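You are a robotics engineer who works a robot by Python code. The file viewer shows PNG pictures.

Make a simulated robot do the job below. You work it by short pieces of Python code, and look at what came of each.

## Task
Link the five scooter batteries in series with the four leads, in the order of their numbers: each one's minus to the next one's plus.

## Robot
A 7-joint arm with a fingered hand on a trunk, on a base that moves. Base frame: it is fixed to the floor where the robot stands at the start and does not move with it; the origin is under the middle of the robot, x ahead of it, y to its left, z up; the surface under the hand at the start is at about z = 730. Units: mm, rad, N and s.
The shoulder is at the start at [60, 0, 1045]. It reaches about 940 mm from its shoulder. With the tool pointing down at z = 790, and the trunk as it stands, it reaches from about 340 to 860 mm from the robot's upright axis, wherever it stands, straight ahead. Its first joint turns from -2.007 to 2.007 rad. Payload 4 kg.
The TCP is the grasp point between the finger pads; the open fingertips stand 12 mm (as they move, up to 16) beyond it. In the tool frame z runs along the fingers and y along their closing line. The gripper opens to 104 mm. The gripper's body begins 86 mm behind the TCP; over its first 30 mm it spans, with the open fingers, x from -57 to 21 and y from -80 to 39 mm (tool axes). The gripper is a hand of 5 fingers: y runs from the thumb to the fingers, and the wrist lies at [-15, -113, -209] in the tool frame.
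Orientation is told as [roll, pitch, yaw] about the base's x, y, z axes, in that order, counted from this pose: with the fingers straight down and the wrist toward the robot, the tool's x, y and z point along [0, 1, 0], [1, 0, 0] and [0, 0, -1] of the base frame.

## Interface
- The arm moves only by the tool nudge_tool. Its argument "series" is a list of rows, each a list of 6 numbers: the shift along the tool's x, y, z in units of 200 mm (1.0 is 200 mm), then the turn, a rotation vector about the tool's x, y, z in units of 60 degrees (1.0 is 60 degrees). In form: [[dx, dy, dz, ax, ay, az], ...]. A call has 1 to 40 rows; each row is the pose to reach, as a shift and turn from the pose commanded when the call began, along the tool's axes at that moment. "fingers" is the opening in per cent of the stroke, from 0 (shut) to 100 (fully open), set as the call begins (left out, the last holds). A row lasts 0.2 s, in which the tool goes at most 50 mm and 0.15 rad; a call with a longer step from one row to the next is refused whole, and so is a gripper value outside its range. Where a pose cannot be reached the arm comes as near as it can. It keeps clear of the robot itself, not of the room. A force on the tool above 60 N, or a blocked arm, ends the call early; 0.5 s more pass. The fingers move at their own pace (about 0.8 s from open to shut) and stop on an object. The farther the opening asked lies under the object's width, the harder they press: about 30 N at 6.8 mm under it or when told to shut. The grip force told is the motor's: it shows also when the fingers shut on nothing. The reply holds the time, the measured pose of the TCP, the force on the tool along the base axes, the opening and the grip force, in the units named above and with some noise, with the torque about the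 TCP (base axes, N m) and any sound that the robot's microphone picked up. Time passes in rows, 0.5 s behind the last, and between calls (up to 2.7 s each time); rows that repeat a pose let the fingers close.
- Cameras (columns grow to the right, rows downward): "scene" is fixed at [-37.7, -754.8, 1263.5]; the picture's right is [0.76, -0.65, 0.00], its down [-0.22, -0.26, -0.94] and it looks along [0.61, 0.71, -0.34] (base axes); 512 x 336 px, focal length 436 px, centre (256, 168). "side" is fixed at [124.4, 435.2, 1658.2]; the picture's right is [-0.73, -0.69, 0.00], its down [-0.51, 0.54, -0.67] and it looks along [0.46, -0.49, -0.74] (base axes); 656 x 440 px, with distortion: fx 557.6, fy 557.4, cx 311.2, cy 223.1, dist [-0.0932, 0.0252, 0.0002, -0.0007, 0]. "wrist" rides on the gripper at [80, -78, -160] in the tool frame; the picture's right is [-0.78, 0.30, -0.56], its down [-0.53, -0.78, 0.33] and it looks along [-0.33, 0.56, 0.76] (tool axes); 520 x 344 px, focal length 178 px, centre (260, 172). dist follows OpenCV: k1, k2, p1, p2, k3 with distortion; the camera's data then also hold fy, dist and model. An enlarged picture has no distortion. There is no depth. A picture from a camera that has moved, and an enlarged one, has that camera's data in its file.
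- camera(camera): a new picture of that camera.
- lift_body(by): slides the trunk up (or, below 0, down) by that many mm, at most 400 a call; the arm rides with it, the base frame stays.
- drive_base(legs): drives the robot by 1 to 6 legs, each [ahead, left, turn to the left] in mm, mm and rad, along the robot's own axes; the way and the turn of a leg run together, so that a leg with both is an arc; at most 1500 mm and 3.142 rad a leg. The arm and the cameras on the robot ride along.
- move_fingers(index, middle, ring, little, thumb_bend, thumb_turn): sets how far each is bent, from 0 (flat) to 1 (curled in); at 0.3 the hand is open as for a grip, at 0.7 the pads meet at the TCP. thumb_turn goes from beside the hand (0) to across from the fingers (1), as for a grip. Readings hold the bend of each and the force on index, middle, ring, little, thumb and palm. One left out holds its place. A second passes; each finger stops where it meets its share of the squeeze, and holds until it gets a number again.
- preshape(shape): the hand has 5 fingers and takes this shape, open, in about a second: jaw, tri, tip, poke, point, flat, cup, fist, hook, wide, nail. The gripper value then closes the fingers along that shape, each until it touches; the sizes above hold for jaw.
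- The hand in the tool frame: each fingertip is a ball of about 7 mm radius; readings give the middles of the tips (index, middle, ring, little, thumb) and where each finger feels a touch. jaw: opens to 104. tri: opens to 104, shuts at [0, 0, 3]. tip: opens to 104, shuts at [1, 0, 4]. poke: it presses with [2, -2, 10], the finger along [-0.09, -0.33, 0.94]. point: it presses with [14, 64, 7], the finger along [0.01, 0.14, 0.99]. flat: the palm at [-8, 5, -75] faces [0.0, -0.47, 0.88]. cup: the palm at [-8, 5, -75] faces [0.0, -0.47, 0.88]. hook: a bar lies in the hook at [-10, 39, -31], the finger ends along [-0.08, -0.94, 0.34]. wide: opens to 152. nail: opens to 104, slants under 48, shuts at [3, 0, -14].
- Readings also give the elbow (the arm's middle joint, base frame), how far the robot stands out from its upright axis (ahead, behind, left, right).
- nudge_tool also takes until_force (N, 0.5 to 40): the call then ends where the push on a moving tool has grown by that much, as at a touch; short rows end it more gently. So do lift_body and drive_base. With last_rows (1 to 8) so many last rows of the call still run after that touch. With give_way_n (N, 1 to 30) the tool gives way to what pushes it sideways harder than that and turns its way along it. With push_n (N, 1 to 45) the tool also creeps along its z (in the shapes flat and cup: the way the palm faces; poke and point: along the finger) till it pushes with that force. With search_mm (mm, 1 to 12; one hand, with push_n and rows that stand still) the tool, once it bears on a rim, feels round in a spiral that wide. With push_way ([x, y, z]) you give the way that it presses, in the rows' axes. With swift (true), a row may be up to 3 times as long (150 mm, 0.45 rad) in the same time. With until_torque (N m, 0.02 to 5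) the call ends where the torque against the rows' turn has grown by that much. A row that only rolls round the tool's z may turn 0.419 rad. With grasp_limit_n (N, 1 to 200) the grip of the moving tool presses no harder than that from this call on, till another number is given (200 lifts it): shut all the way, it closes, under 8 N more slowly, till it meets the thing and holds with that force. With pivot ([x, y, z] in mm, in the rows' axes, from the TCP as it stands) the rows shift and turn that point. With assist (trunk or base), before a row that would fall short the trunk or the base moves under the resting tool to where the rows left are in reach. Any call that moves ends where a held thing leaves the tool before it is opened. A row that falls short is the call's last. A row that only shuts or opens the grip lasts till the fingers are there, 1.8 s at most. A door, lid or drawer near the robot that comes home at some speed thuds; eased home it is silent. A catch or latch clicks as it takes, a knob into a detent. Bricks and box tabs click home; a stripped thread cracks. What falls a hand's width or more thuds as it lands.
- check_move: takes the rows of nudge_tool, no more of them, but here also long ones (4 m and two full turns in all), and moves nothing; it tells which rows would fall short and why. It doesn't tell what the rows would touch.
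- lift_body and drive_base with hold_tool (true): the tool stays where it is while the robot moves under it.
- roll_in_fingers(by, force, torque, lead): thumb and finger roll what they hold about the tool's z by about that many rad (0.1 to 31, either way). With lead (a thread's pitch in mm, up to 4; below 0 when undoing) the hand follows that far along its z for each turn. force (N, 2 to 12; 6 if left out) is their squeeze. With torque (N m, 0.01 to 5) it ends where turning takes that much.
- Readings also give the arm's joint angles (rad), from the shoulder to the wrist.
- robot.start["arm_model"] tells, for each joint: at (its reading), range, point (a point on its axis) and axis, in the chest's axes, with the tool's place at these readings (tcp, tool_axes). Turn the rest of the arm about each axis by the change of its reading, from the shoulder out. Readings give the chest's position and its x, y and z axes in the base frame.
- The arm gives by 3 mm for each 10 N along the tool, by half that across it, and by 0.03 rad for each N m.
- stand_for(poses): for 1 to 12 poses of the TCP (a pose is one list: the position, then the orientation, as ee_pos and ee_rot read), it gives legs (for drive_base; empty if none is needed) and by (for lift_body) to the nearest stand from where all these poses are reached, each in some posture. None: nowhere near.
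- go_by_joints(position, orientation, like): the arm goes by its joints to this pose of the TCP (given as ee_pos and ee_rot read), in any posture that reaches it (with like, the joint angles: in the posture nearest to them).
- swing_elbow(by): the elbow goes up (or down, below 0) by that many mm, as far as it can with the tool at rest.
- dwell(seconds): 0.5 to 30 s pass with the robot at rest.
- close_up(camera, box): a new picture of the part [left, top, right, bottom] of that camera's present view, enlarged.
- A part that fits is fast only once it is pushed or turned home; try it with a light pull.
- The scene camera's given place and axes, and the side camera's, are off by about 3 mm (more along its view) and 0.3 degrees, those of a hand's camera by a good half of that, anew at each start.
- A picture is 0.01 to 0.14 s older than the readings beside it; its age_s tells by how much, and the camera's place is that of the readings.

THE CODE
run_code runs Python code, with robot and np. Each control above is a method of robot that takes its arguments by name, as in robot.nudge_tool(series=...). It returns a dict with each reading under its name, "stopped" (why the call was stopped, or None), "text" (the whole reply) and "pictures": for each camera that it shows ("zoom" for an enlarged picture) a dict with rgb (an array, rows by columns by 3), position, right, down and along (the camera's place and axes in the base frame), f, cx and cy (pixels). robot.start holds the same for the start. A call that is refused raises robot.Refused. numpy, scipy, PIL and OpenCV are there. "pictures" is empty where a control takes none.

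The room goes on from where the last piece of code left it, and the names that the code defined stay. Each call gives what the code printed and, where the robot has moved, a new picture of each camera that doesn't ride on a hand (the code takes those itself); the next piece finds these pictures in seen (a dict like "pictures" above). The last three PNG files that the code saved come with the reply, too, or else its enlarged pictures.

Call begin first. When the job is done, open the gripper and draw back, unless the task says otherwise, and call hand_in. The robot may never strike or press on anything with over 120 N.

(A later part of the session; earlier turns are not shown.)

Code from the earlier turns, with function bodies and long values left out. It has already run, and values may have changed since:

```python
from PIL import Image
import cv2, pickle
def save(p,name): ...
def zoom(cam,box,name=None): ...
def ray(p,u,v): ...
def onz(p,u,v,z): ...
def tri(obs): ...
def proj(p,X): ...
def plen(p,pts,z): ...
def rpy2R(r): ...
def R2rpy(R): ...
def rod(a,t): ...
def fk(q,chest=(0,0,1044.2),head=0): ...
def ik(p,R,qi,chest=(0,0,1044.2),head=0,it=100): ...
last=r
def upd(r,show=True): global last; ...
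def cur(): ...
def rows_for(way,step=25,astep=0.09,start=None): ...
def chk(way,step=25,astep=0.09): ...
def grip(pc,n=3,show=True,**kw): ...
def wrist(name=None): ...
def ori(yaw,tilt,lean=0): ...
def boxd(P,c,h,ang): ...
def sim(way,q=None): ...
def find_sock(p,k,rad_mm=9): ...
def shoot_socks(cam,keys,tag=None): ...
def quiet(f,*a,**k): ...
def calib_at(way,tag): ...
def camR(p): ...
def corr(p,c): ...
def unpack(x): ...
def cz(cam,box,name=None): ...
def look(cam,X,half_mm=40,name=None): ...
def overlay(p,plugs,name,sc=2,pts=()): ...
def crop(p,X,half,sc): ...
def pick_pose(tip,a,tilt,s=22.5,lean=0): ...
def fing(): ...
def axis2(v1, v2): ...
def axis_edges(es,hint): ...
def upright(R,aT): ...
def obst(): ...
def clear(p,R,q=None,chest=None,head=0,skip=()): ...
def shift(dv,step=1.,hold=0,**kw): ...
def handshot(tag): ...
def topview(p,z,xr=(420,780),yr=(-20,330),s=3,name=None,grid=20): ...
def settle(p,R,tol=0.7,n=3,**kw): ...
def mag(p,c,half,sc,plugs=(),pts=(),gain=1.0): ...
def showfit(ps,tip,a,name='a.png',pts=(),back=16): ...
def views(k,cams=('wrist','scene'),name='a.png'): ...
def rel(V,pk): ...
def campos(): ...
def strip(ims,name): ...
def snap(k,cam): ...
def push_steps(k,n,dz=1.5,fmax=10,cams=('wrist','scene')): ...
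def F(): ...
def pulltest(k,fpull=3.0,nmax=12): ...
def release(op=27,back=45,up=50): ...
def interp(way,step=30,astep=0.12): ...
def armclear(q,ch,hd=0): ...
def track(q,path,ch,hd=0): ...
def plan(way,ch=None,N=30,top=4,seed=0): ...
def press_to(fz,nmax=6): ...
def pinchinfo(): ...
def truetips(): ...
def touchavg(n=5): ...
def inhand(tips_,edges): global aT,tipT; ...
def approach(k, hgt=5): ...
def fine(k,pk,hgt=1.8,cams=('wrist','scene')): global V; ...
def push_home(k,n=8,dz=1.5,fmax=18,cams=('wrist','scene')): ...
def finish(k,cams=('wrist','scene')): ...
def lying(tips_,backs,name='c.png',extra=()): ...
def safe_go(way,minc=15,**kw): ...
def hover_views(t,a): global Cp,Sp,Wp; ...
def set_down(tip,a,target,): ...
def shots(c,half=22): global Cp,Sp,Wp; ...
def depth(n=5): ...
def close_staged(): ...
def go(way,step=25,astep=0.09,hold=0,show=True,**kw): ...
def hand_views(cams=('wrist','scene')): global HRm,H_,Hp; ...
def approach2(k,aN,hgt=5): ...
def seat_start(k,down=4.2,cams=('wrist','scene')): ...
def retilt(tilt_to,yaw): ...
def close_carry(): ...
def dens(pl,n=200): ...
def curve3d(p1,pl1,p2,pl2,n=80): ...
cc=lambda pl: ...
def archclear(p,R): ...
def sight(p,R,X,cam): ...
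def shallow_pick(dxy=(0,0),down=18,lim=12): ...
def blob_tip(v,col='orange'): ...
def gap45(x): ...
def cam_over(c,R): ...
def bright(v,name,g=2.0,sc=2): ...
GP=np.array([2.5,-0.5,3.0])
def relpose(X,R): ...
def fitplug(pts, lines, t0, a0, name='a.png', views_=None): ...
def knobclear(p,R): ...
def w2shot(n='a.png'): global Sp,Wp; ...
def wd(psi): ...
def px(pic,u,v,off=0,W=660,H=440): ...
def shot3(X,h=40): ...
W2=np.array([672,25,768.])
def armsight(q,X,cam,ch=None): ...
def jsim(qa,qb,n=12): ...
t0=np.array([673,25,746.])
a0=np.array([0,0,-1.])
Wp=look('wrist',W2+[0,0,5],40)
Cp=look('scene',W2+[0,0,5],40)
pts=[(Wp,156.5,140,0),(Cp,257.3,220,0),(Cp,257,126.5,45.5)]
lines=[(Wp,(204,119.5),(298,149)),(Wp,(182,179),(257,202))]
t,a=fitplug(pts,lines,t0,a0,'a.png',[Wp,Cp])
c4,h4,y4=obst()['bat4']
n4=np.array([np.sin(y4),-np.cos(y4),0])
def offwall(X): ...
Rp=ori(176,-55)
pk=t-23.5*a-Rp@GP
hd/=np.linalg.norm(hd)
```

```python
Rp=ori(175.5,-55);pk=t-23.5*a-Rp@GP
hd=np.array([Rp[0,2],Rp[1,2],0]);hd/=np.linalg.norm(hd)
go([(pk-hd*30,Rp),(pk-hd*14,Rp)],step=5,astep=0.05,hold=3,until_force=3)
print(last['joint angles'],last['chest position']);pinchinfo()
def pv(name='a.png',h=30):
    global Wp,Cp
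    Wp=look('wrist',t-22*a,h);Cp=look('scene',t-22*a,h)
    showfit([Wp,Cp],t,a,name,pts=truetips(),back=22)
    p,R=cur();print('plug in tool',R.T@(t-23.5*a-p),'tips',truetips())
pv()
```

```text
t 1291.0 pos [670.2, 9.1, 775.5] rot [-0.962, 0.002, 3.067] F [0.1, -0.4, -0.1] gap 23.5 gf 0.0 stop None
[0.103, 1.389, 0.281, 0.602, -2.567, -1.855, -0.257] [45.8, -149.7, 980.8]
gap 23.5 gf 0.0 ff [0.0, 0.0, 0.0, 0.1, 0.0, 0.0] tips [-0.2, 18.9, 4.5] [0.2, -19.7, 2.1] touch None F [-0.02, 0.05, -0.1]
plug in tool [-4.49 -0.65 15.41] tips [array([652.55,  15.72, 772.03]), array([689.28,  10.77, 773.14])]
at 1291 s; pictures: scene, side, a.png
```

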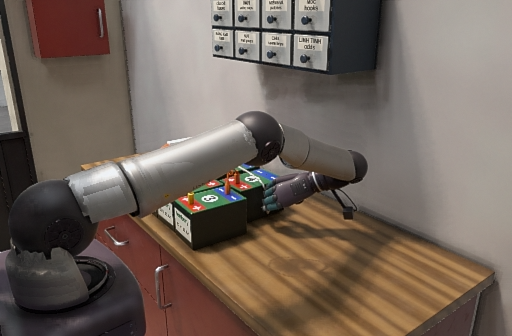

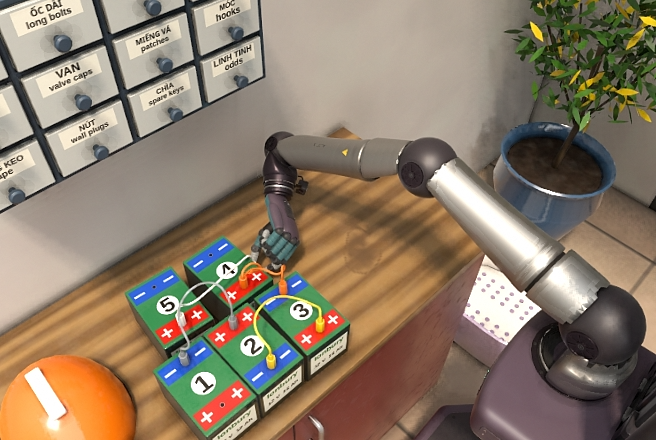

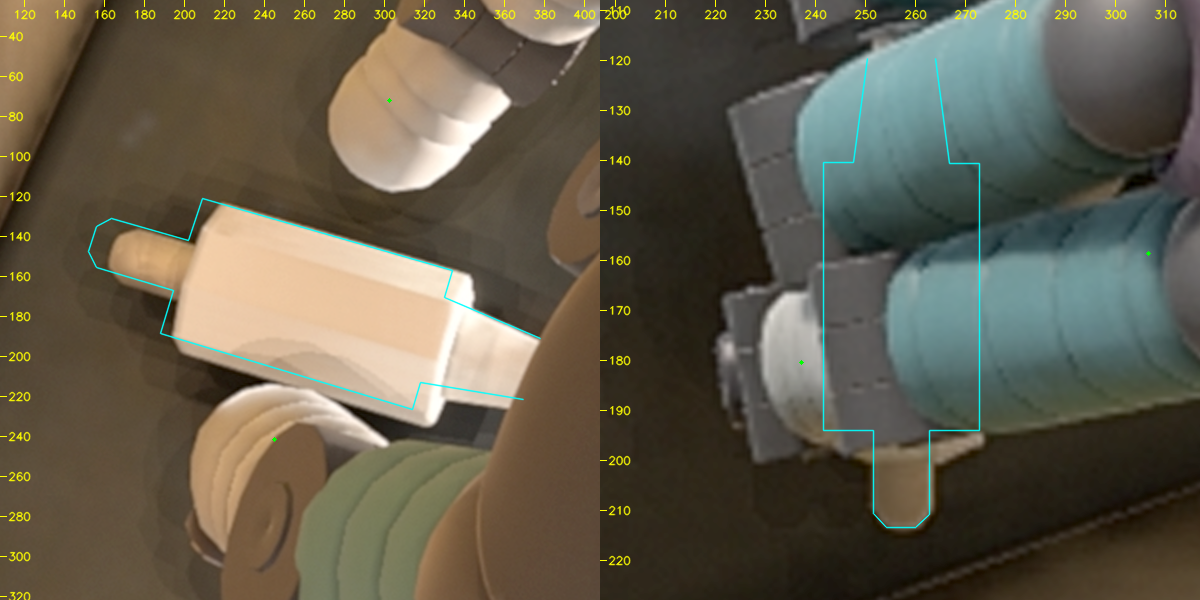

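```python
shift(hd*14+[0.2,0,0.3],step=2,hold=3,until_force=2.5);pinchinfo()
pv()
```

```text
t 1293.5 pos [670.5, 22.4, 774.8] rot [-0.962, 0.002, 3.067] F [-0.7, 0.2, -0.2] gap 23.5 gf 0.1 stop None
gap 23.5 gf 0.1 ff [0.1, 0.1, 0.1, 0.0, 0.1, 0.0] tips [-0.2, 18.9, 4.5] [0.2, -19.7, 2.1] touch None F [-0.27, -0.06, 0.24]
plug in tool [ 2.53 -1.34  4.11] tips [array([652.85,  29.02, 771.33]), array([689.58,  24.07, 772.44])]
at 1293 s; pictures: scene, side, a.png
```

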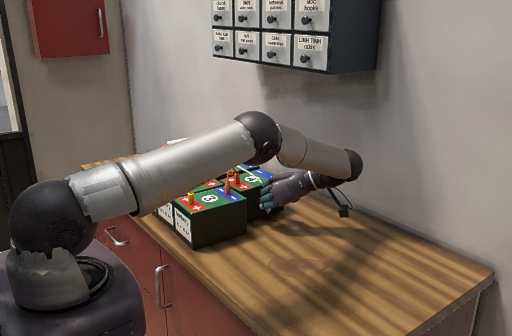

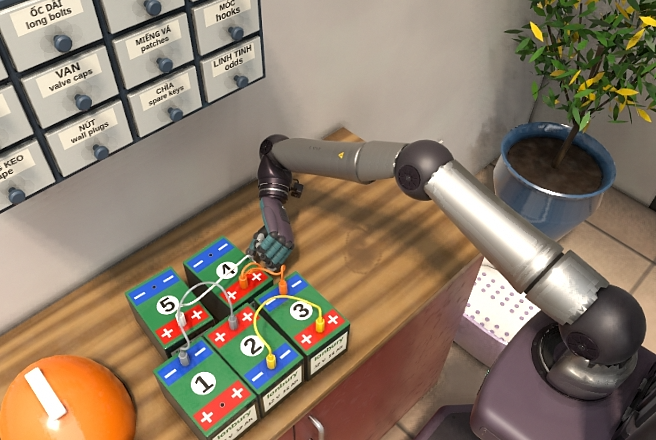

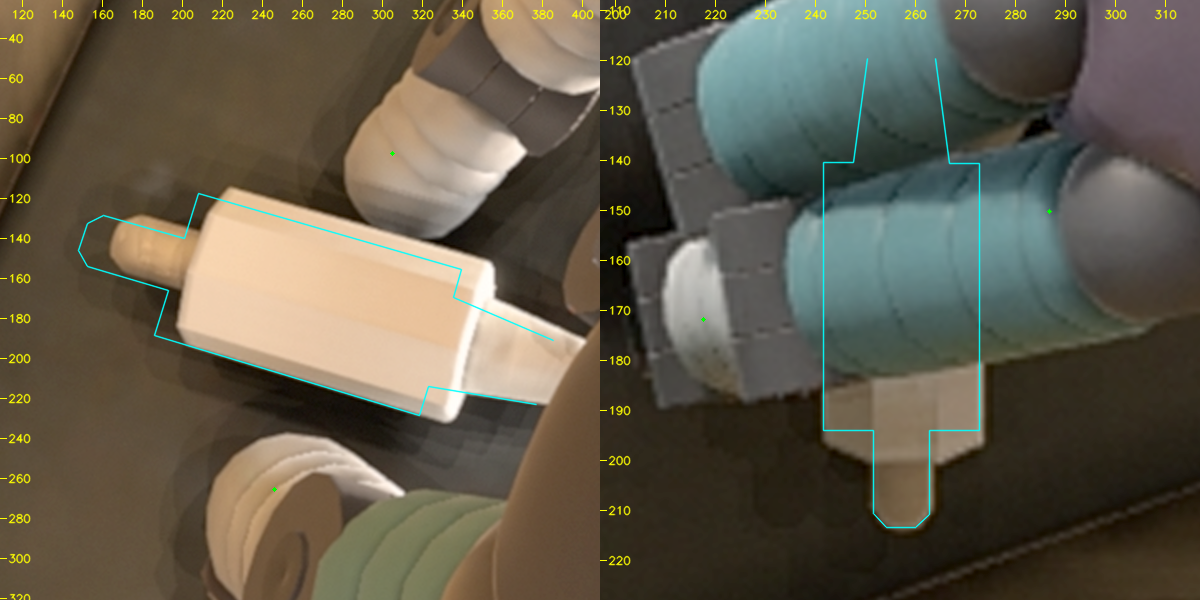

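```python
shift(hd*1.2+[0.3,0,0.5],step=0.6,hold=3,until_force=2.0);pinchinfo()
grip(17,n=4,show=False,grasp_limit_n=3);pinchinfo()
pv('a.png')
grip(0,n=6,grasp_limit_n=3,show=False);pinchinfo();u=depth(2)
pv('b.png')
```

```text
t 1294.8 pos [672.3, 25.8, 775.2] rot [-0.962, 0.002, 3.067] F [-0.1, -0.4, -0.8] gap 23.5 gf 0.0 stop None
gap 23.5 gf 0.0 ff [0.0, 0.0, 0.0, 0.1, 0.1, 0.0] tips [-0.2, 18.9, 4.5] [0.2, -19.7, 2.1] touch None F [-0.12, 0.13, 0.27]
gap 14.0 gf 1.4 ff [0.2, 0.0, 0.0, 0.0, 0.3, 0.0] tips [0.9, 12.8, 4.4] [-0.1, -13.4, 3.2] touch [[1.1, 6.5, 2.2], None, None, None, [1.9, -6.5, 1.3]] F [0.01, -0.07, 0.13]
plug in tool [4.95 0.2  1.5 ] tips [array([660.68,  31.25, 770.99]), array([685.18,  29.01, 772.55])]
gap 8.1 gf 2.9 ff [0.8, 0.0, 0.0, 0.0, 0.9, 0.0] tips [1.2, 10.5, 3.6] [-0.1, -12.6, 1.6] touch [[2.3, 6.2, -2.0], None, None, None, [2.5, -6.9, -1.9]] F [0.15, 0.07, 0.06]
touch [[2.0, 6.4, -2.2], [1.8, -6.8, -3.2]] u -3.32 gap 5.3 gf 3.4 F [-0.04, -0.09, -0.05]
plug in tool [4.87 0.2  1.45] tips [array([664.35,  30.67, 770.99]), array([683.15,  28.67, 772.79])]
at 1298 s; pictures: scene, side, a.png, b.png
```

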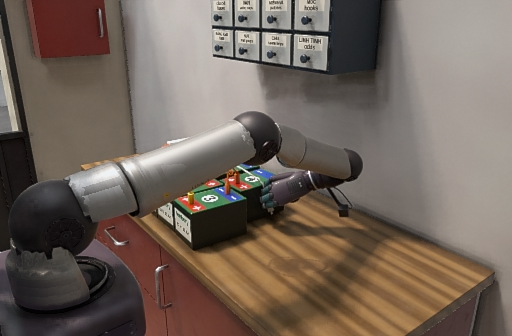

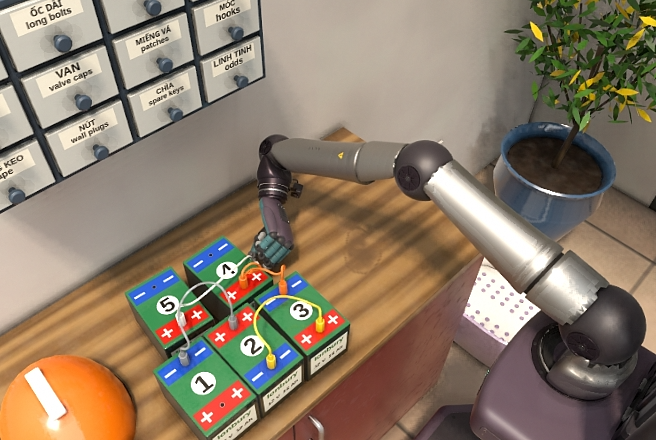

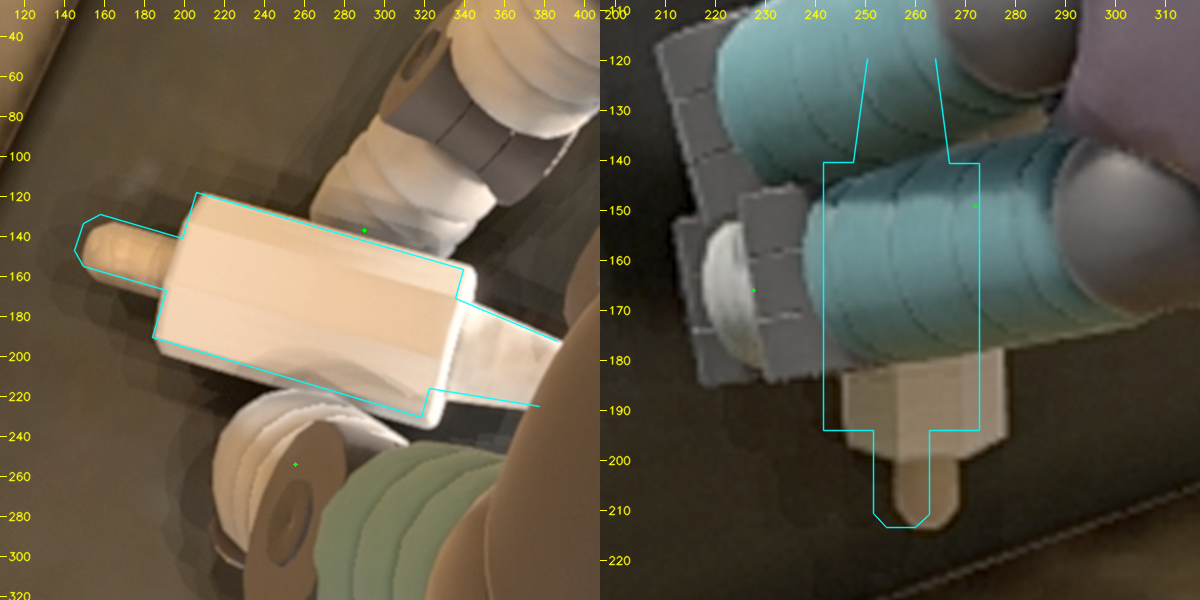

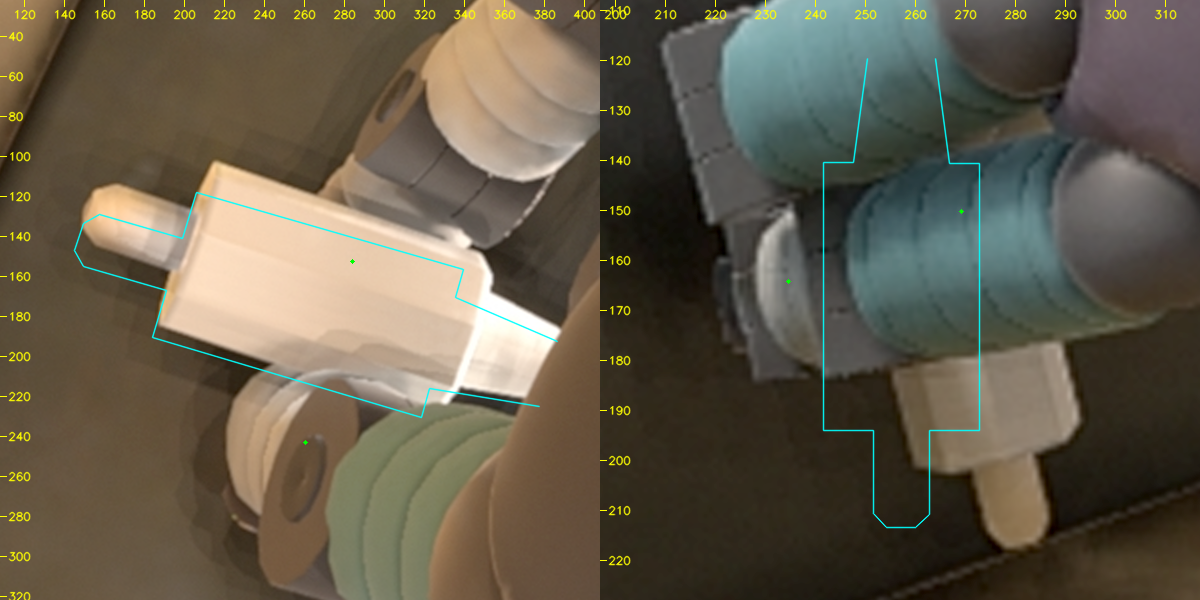

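```python
grip(21,n=5,show=False)
shift(-hd*3.0+[0.5,0,0],step=1,hold=3,until_force=2.0);pinchinfo()
robot.dwell(seconds=1.5)
pv('a.png')
```

```text
t 1302.0 pos [673.3, 20.2, 775.1] rot [-0.962, 0.002, 3.067] F [0.6, 0.2, 0.0] gap 20.8 gf 0.0 stop None
gap 20.8 gf 0.0 ff [0.0, 0.1, 0.1, 0.1, 0.0, 0.0] tips [0.3, 17.6, 3.7] [0.2, -19.1, 3.6] touch None F [-0.05, -0.22, -0.17]
plug in tool [1.64 1.62 5.91] tips [array([656.88,  25.78, 771.67]), array([691.88,  23.14, 771.88])]
at 1304 s; pictures: scene, side, a.png
```

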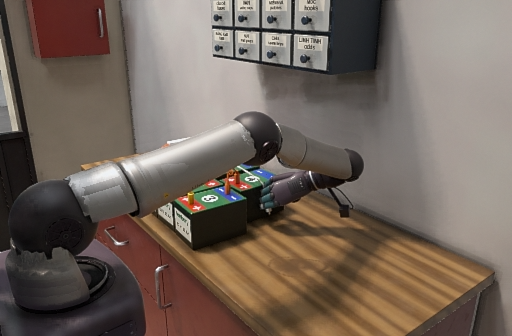

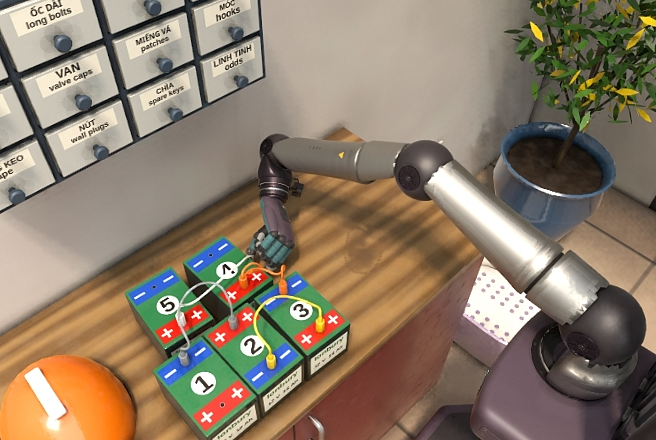

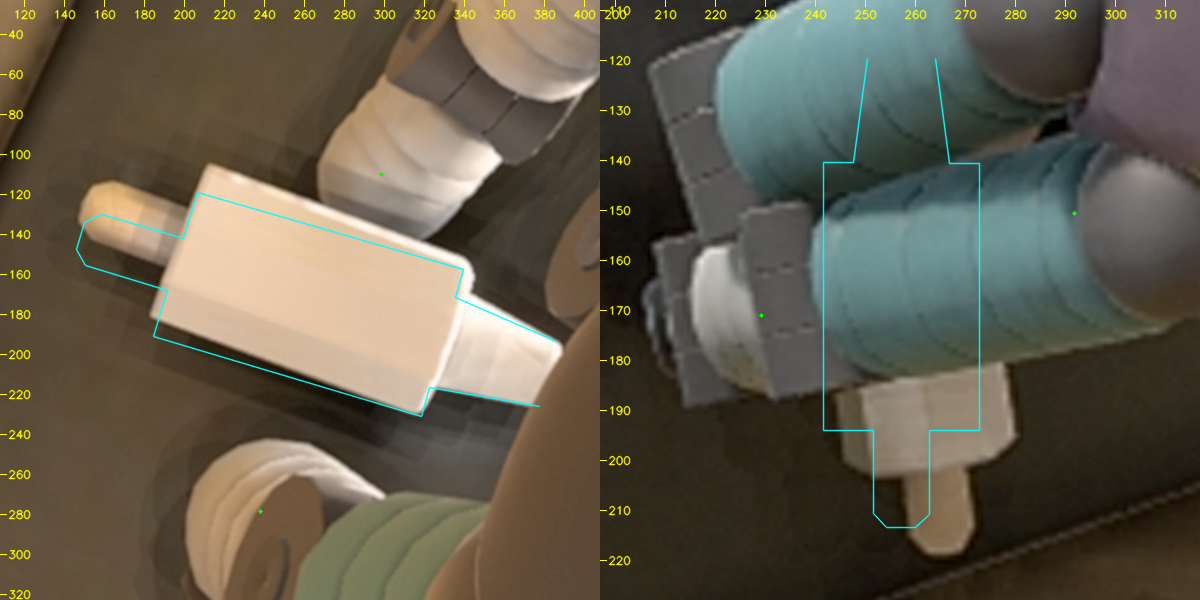

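```python
upd(robot.dwell(seconds=3));pv('a.png')
upd(robot.dwell(seconds=0.7));pv('b.png')
```

```text
t 1306.8 pos [673.3, 20.3, 775.1] rot [-0.962, 0.002, 3.067] F [0.3, -0.3, -0.1] gap 20.8 gf 0.0 stop None
plug in tool [1.69 1.61 5.83] tips [array([656.88,  25.88, 771.67]), array([691.88,  23.24, 771.88])]
t 1307.5 pos [673.3, 20.2, 775.1] rot [-0.962, 0.002, 3.067] F [0.5, -0.1, 0.7] gap 20.8 gf 0.1 stop None
plug in tool [1.64 1.62 5.91] tips [array([656.88,  25.78, 771.67]), array([691.88,  23.14, 771.88])]
at 1307 s; pictures: scene, side, a.png, b.png
```

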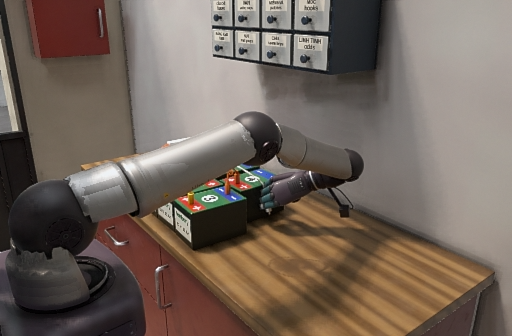

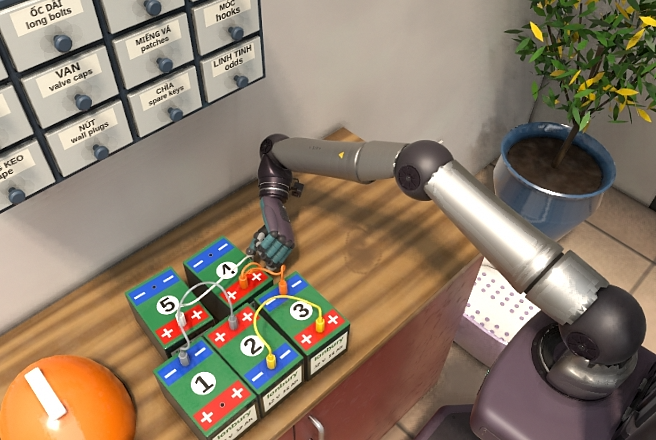

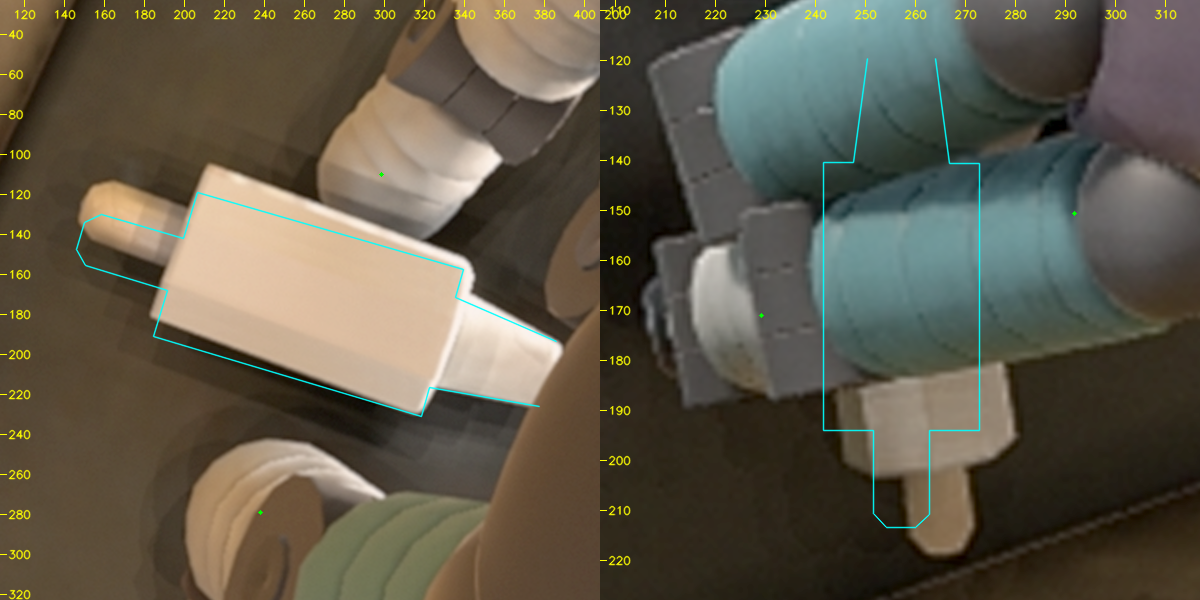

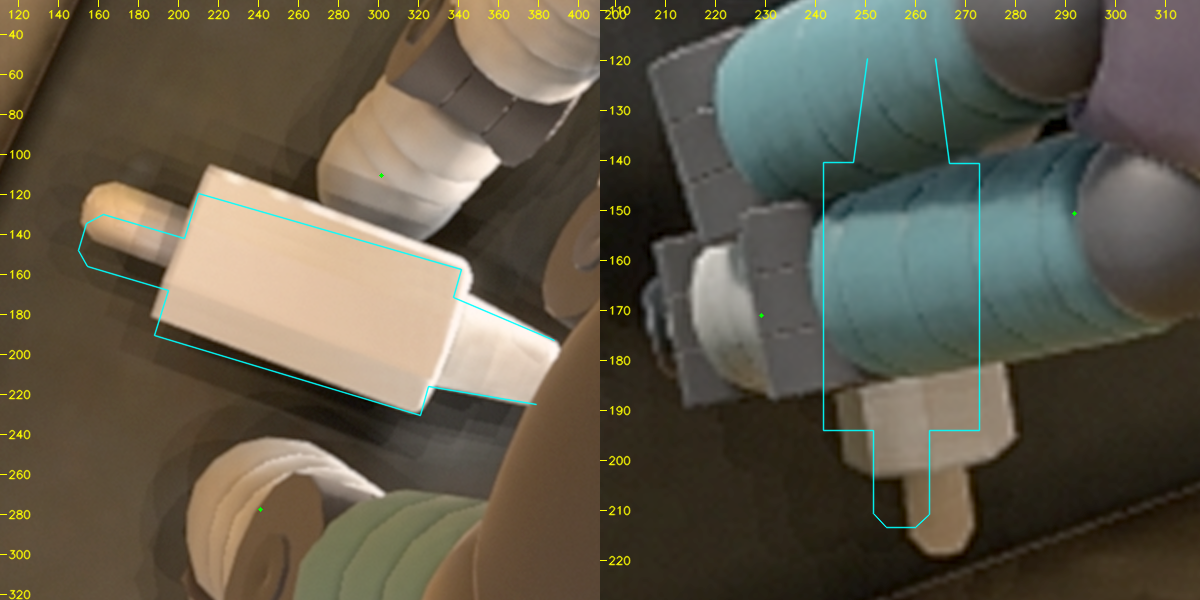

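```python
p,R=cur()
t_old,a_old=t.copy(),a.copy()
pts=[(Wp,152,125,0),(Cp,266,219.5,0),(Wp,384,211,45.5),(Cp,262.3,196.5,9.5)]
lines=[(Wp,(216,105),(345,155)),(Wp,(186,181),(321,230))]
t,a=fitplug(pts,lines,t,a,'a.png',[Wp,Cp])
m=R.T@(t-23.5*a-p);aa=R.T@a;print('mid',t-23.5*a,'tool',m,aa,'u',-aa[2]*m[0]+aa[0]*m[2])
```

```text
tip [671.26  17.38 747.56] a [ 0.01 -0.23 -0.97] res [-0.2 -0.1 -0.1  0.2  0.3  0.8 -0.1 -0.  -0.5  0.1 -0.2 -0.2  0.5 -0.6]
mid [671.11  22.71 770.45] tool [2.47 2.38 4.58] [ 0.93 -0.02  0.37] u 3.329243754320423
at 1307 s; pictures: a.png
```

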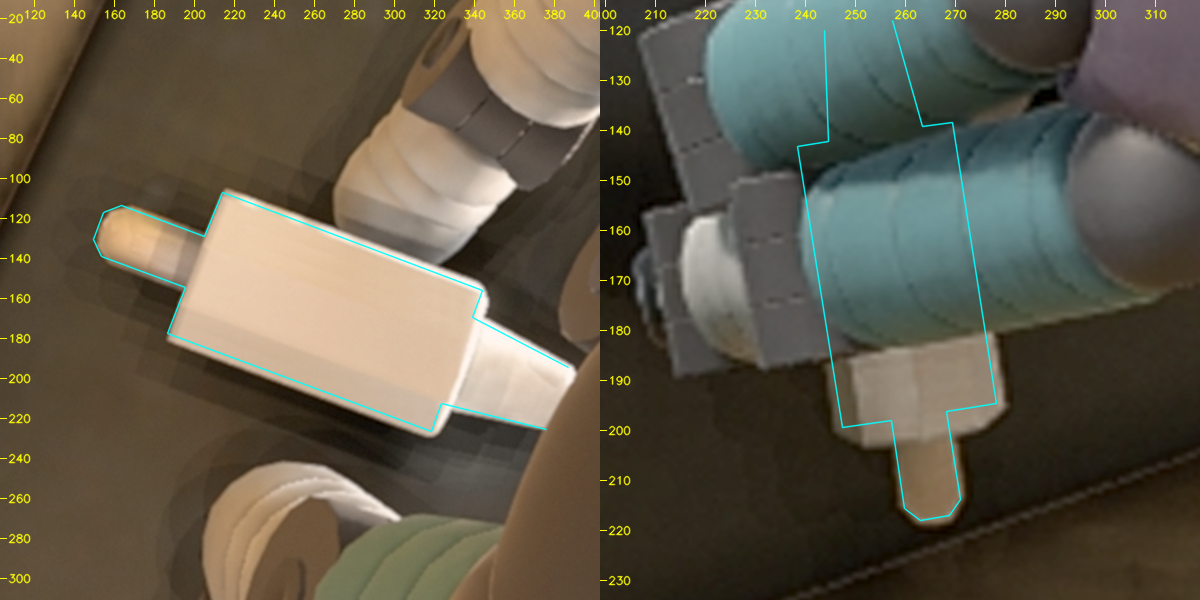

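```python
p,R=cur();G=p+R@GP
Rn=ori(175.5,-45)
pn=G+[-1.0,0.3,0]-Rn@GP
rows=rows_for([(pn,Rn)],1.0,0.04,start=(p,R));rows+=[rows[-1]]*3
upd(robot.nudge_tool(series=rows,until_force=2.5));pinchinfo()
pv('a.png')
grip(17,n=4,show=False,grasp_limit_n=3);pinchinfo()
upd(robot.dwell(seconds=0.5),False);pinchinfo()
pv('b.png')
```

```text
t 1309.2 pos [671.6, 22.7, 774.5] rot [-0.787, 0.003, 3.064] F [-0.4, 0.9, 0.0] gap 20.8 gf 0.1 stop None
gap 20.8 gf 0.1 ff [0.1, 0.0, 0.0, 0.0, 0.0, 0.0] tips [0.3, 17.6, 3.7] [0.2, -19.1, 3.6] touch None F [-0.02, -0.03, 0.04]
plug in tool [2.89 0.5  2.84] tips [array([655.15,  27.67, 770.35]), array([690.14,  24.95, 770.6 ])]
gap 19.4 gf 3.1 ff [0.4, 0.0, 0.1, 0.0, 0.5, 0.0] tips [1.1, 12.5, 3.4] [0.4, -14.9, 1.9] touch [[1.3, 6.2, 0.6], None, None, None, [1.6, -8.4, 0.0]] F [0.11, 0.3, -0.05]
gap 17.8 gf 3.0 ff [0.6, 0.0, 0.0, 0.0, 0.4, 0.0] tips [1.1, 12.5, 3.4] [0.4, -14.9, 1.9] touch [[1.1, 6.1, 0.3], None, None, None, [2.0, -7.9, 1.5]] F [0.21, 0.54, -0.15]
plug in tool [2.96 0.5  2.77] tips [array([660.18,  26.6 , 769.99]), array([685.85,  24.04, 771.68])]
at 1311 s; pictures: scene, side, a.png, b.png
```

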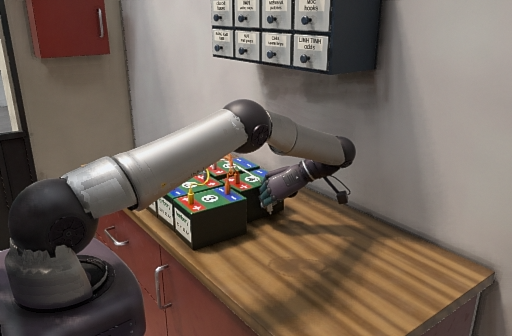

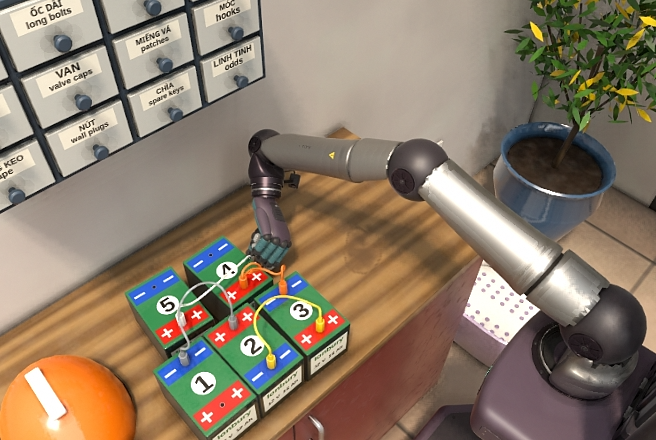

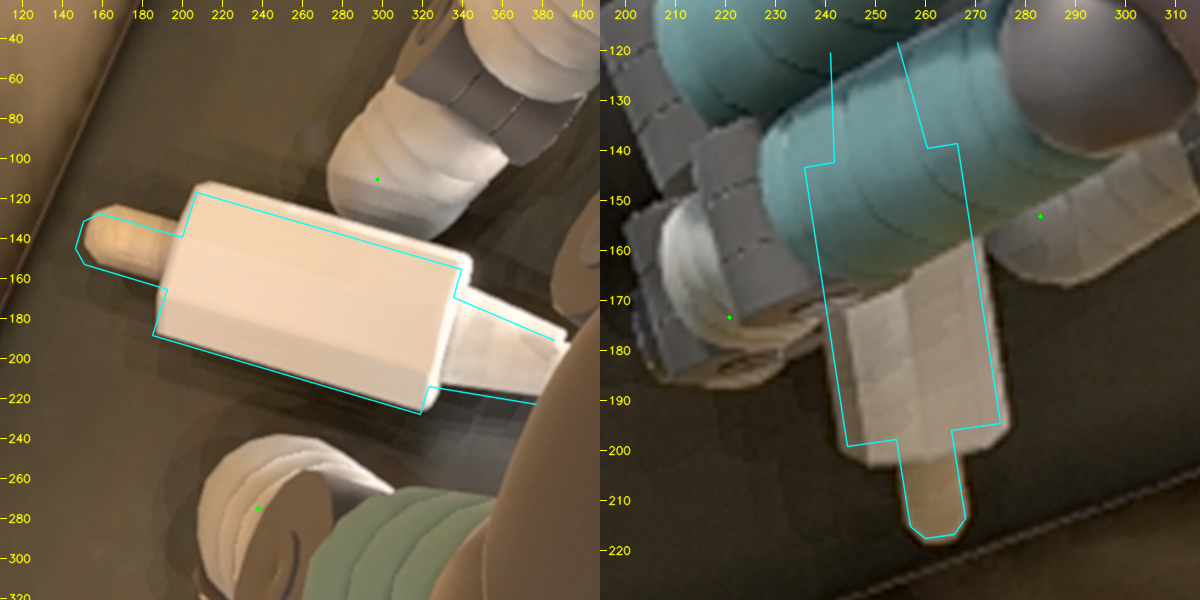

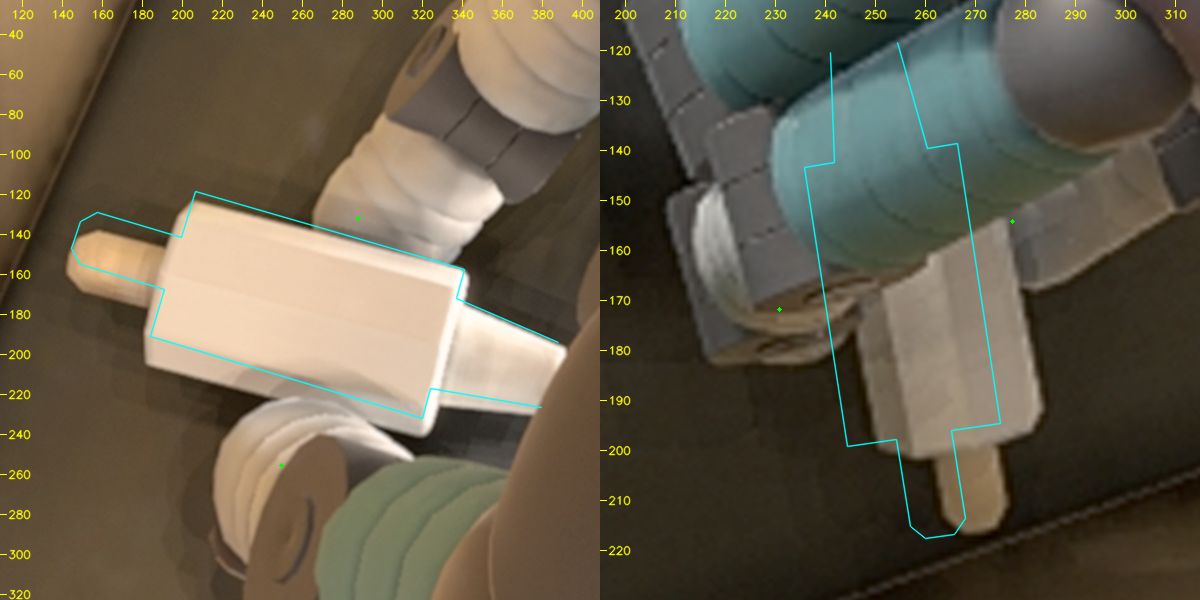

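```python
grip(22,n=5,show=False)
p,R=cur();G=p+R@GP
Rn=ori(164.5,-44)
pn=G-hd*2.6+[0.3,0,0]-Rn@GP
rows=rows_for([(pn,Rn)],1.0,0.04,start=(p,R));rows+=[rows[-1]]*3
upd(robot.nudge_tool(series=rows,until_force=2.5));pinchinfo()
upd(robot.dwell(seconds=1),False)
pv('a.png')
```

```text
t 1314.6 pos [670.6, 19.7, 773.9] rot [-0.766, -0.005, 2.865] F [-0.3, 0.3, -0.2] gap 24.9 gf 0.1 stop None
gap 24.9 gf 0.1 ff [0.1, 0.0, 0.1, 0.1, 0.0, 0.1] tips [-0.3, 17.2, 3.9] [0.5, -18.5, 2.3] touch None F [-0.01, -0.1, -0.31]
plug in tool [0.18 0.56 4.76] tips [array([656.14,  27.99, 770.18]), array([688.49,  17.06, 770.61])]
at 1316 s; pictures: scene, side, a.png
```

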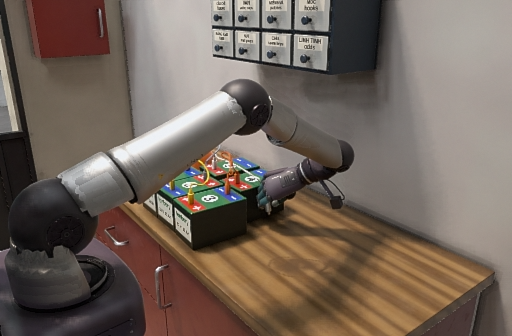

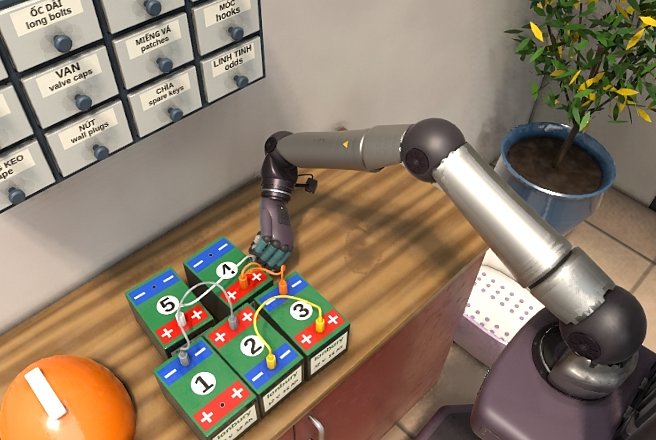

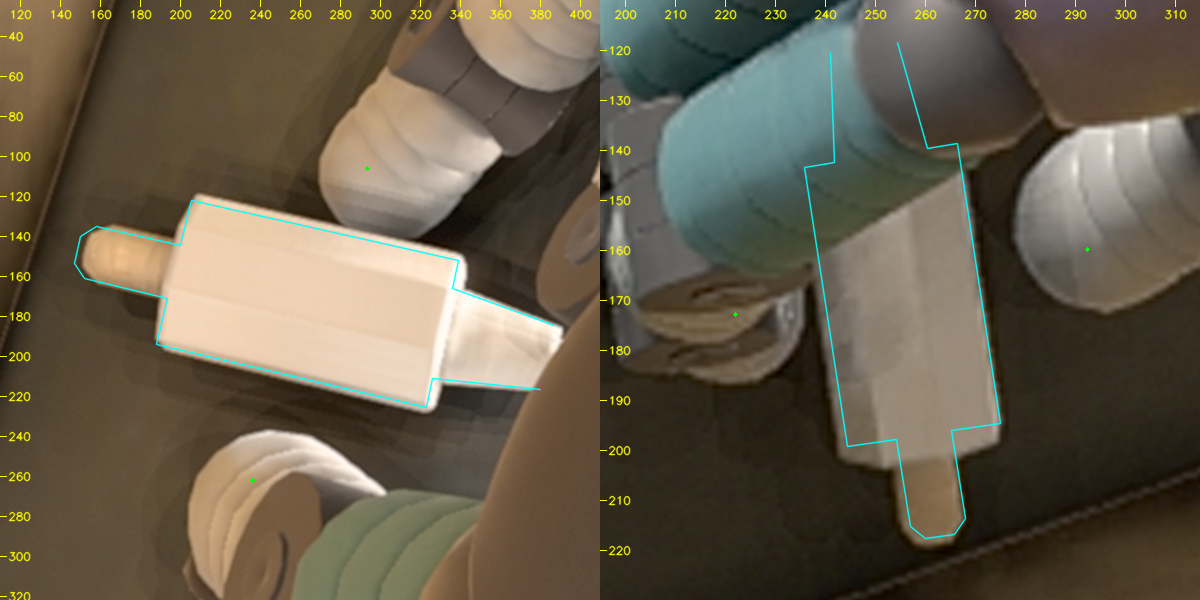

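```python
p,R=cur();yv=R[:,1].copy();yv[2]=0
shift(yv*2.0,step=1,hold=3,until_force=2.0)
grip(17,n=4,show=False,grasp_limit_n=3);pinchinfo()
pv('a.png')
grip(13,n=4,show=False,grasp_limit_n=3);pinchinfo()
upd(robot.dwell(seconds=0.5),False);pinchinfo()
pv('b.png')
```

```text
t 1316.7 pos [669.2, 19.3, 774.6] rot [-0.766, -0.005, 2.865] F [1.1, 0.0, 0.6] gap 24.9 gf 0.1 stop None
gap 15.5 gf 0.2 ff [0.0, 0.0, 0.0, 0.0, 0.0, 0.0] tips [1.2, 16.3, 4.1] [0.2, -16.4, 3.0] touch None F [-0.27, -0.31, 0.05]
plug in tool [ 0.11 -1.05  5.51] tips [array([655.05,  26.74, 769.49]), array([684.96,  18.21, 770.82])]
gap 12.2 gf 0.0 ff [0.1, 0.1, 0.1, 0.0, 0.1, 0.1] tips [0.8, 14.3, 5.8] [-0.2, -15.6, 3.3] touch None F [0.0, 0.08, -0.14]
gap 12.2 gf 0.0 ff [0.1, 0.0, 0.0, 0.0, 0.1, 0.0] tips [0.8, 14.3, 5.8] [-0.2, -15.6, 3.3] touch None F [-0.08, -0.2, -0.12]
plug in tool [ 0.11 -1.05  5.51] tips [array([657.37,  27.61, 768.54]), array([684.33,  18.9 , 770.89])]
at 1320 s; pictures: scene, side, a.png, b.png
```

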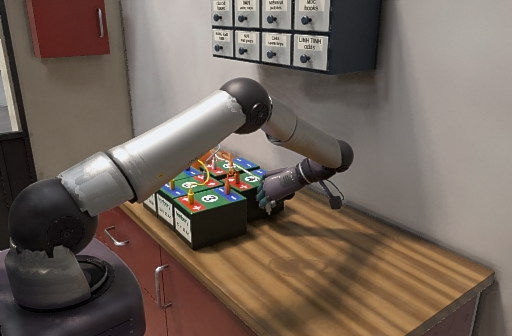

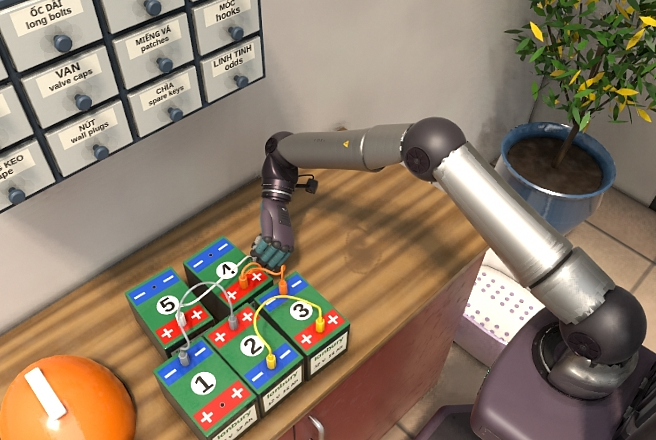

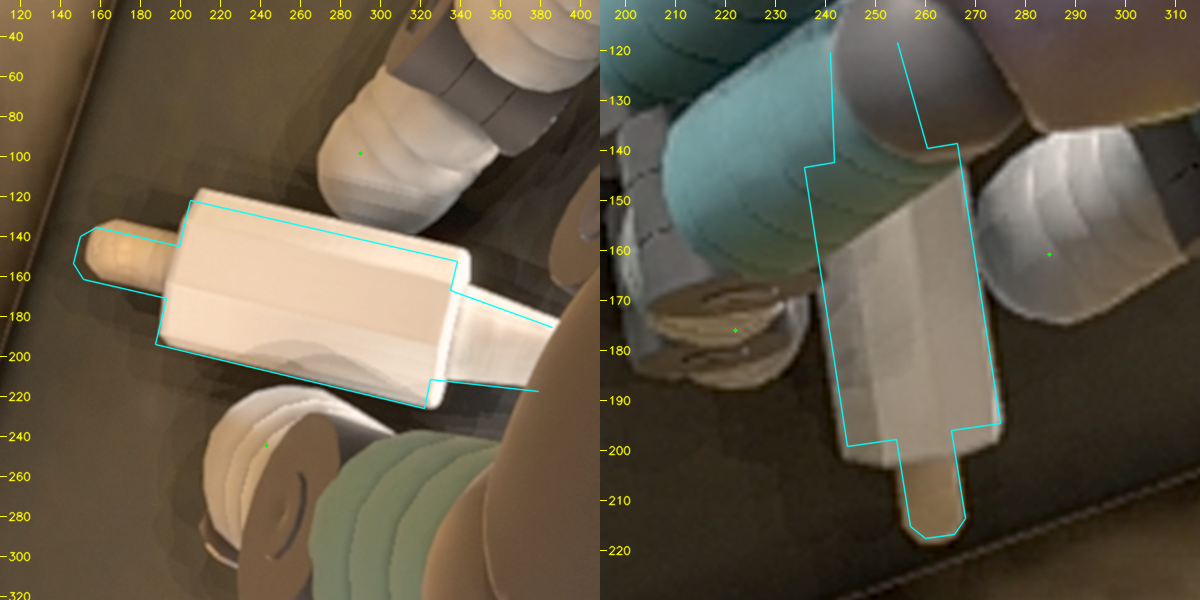

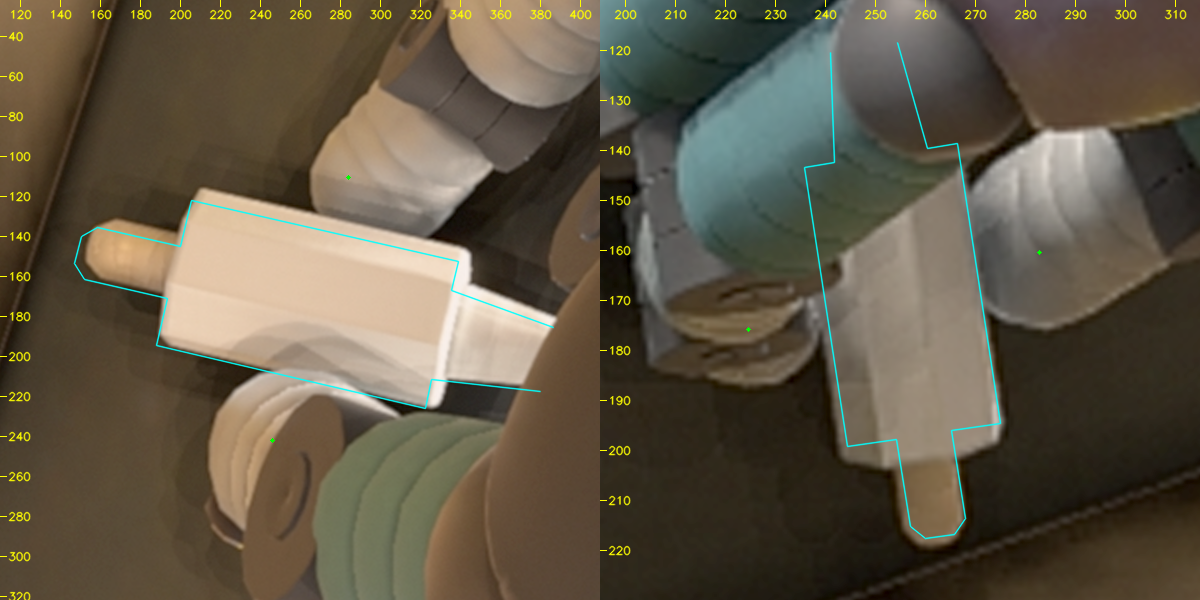

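```python
grip(0,n=5,grasp_limit_n=3,show=False);pinchinfo();u=depth(2)
pv('a.png')
if 0.5<u<4.5 and last['finger forces'][0]>1.5:
    grip(0,n=4,grasp_limit_n=8,show=False);u=depth(2)
    grip(0,n=4,grasp_limit_n=14,show=False);u=depth(2);pinchinfo()
    pv('b.png')
```

```text
gap 9.4 gf 2.9 ff [4.0, 0.0, 0.0, 0.0, 4.3, 0.1] tips [1.2, 11.6, 3.8] [0.2, -14.3, 3.1] touch [[0.7, 7.2, 3.4], None, None, None, [0.8, -7.9, 3.1]] F [0.15, 0.28, -0.2]
touch [[0.7, 6.8, 3.2], [1.3, -8.6, 3.0]] u 1.94 gap 9.4 gf 3.4 F [0.34, 0.0, 0.17]
plug in tool [ 0.11 -1.05  5.51] tips [array([659.51,  25.26, 769.69]), array([682.96,  18.85, 770.76])]
touch [[1.2, 7.0, 3.8], [-0.0, -8.5, 3.3]] u 2.58 gap 6.6 gf 8.0 F [-0.02, 0.02, 0.16]
numpy/_core/fromnumeric.py:3860: RuntimeWarning: Mean of empty slice.
  return _methods._mean(a, axis=axis, dtype=dtype,
numpy/_core/_methods.py:144: RuntimeWarning: invalid value encountered in scalar divide
  ret = ret.dtype.type(ret / rcount)
Traceback (most recent call last):
  File "code288", line 5, in <module>
    grip(0,n=4,grasp_limit_n=14,show=False);u=depth(2);pinchinfo()
                                              ~~~~~^^^
  File "code75", line 7, in depth
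    T=np.mean(T,0);m=T.mean(0);u=-0.574*m[0]+0.819*m[2]
                     ~~~~~~^^^
numpy.exceptions.AxisError: axis 0 is out of bounds for array of dimension 0
at 1327 s; pictures: scene, side, a.png
```

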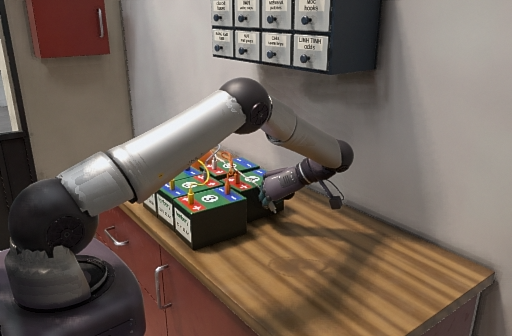

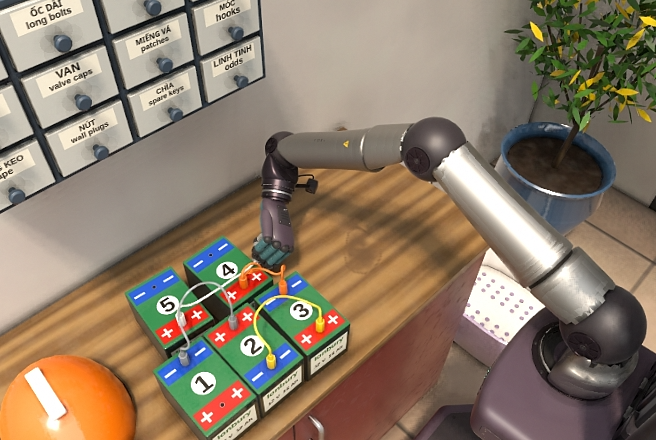

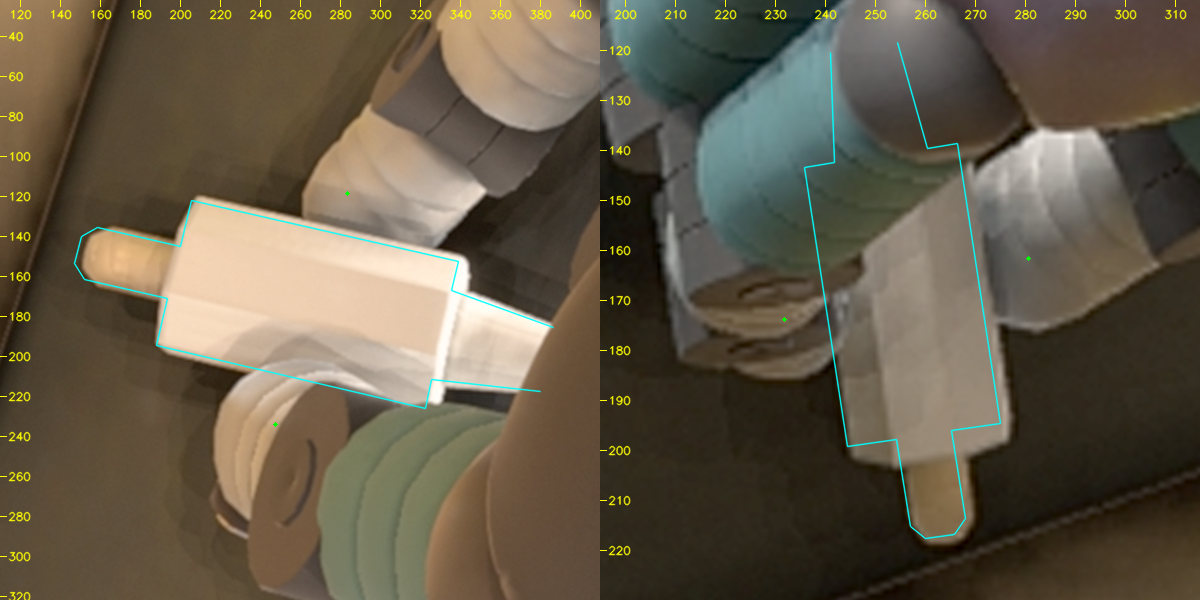

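```python
upd(robot.dwell(seconds=0.5));pinchinfo()
pv('a.png',45)
A=look('scene',[672,25,790],70);Image.fromarray(cv2.resize(A['rgb'],None,fx=2,fy=2,interpolation=cv2.INTER_CUBIC)).save('b.png')
```

```text
t 1327.1 pos [669.1, 19.4, 774.5] rot [-0.766, -0.005, 2.865] F [-0.3, -0.1, -0.1] gap 2.4 gf 6.0 stop None
gap 2.4 gf 6.0 ff [2.2, 0.1, 0.0, 0.0, 0.0, 0.0] tips [1.1, 3.6, 3.5] [-2.9, -7.0, 1.2] touch [[1.9, 8.4, -12.2], None, None, None, None] F [-0.07, -0.17, -0.16]
plug in tool [ 0.11 -1.05  5.51] tips [array([667.17,  22.94, 769.93]), array([676.2 ,  21.72, 774.32])]
at 1327 s; pictures: scene, side, a.png, b.png
```

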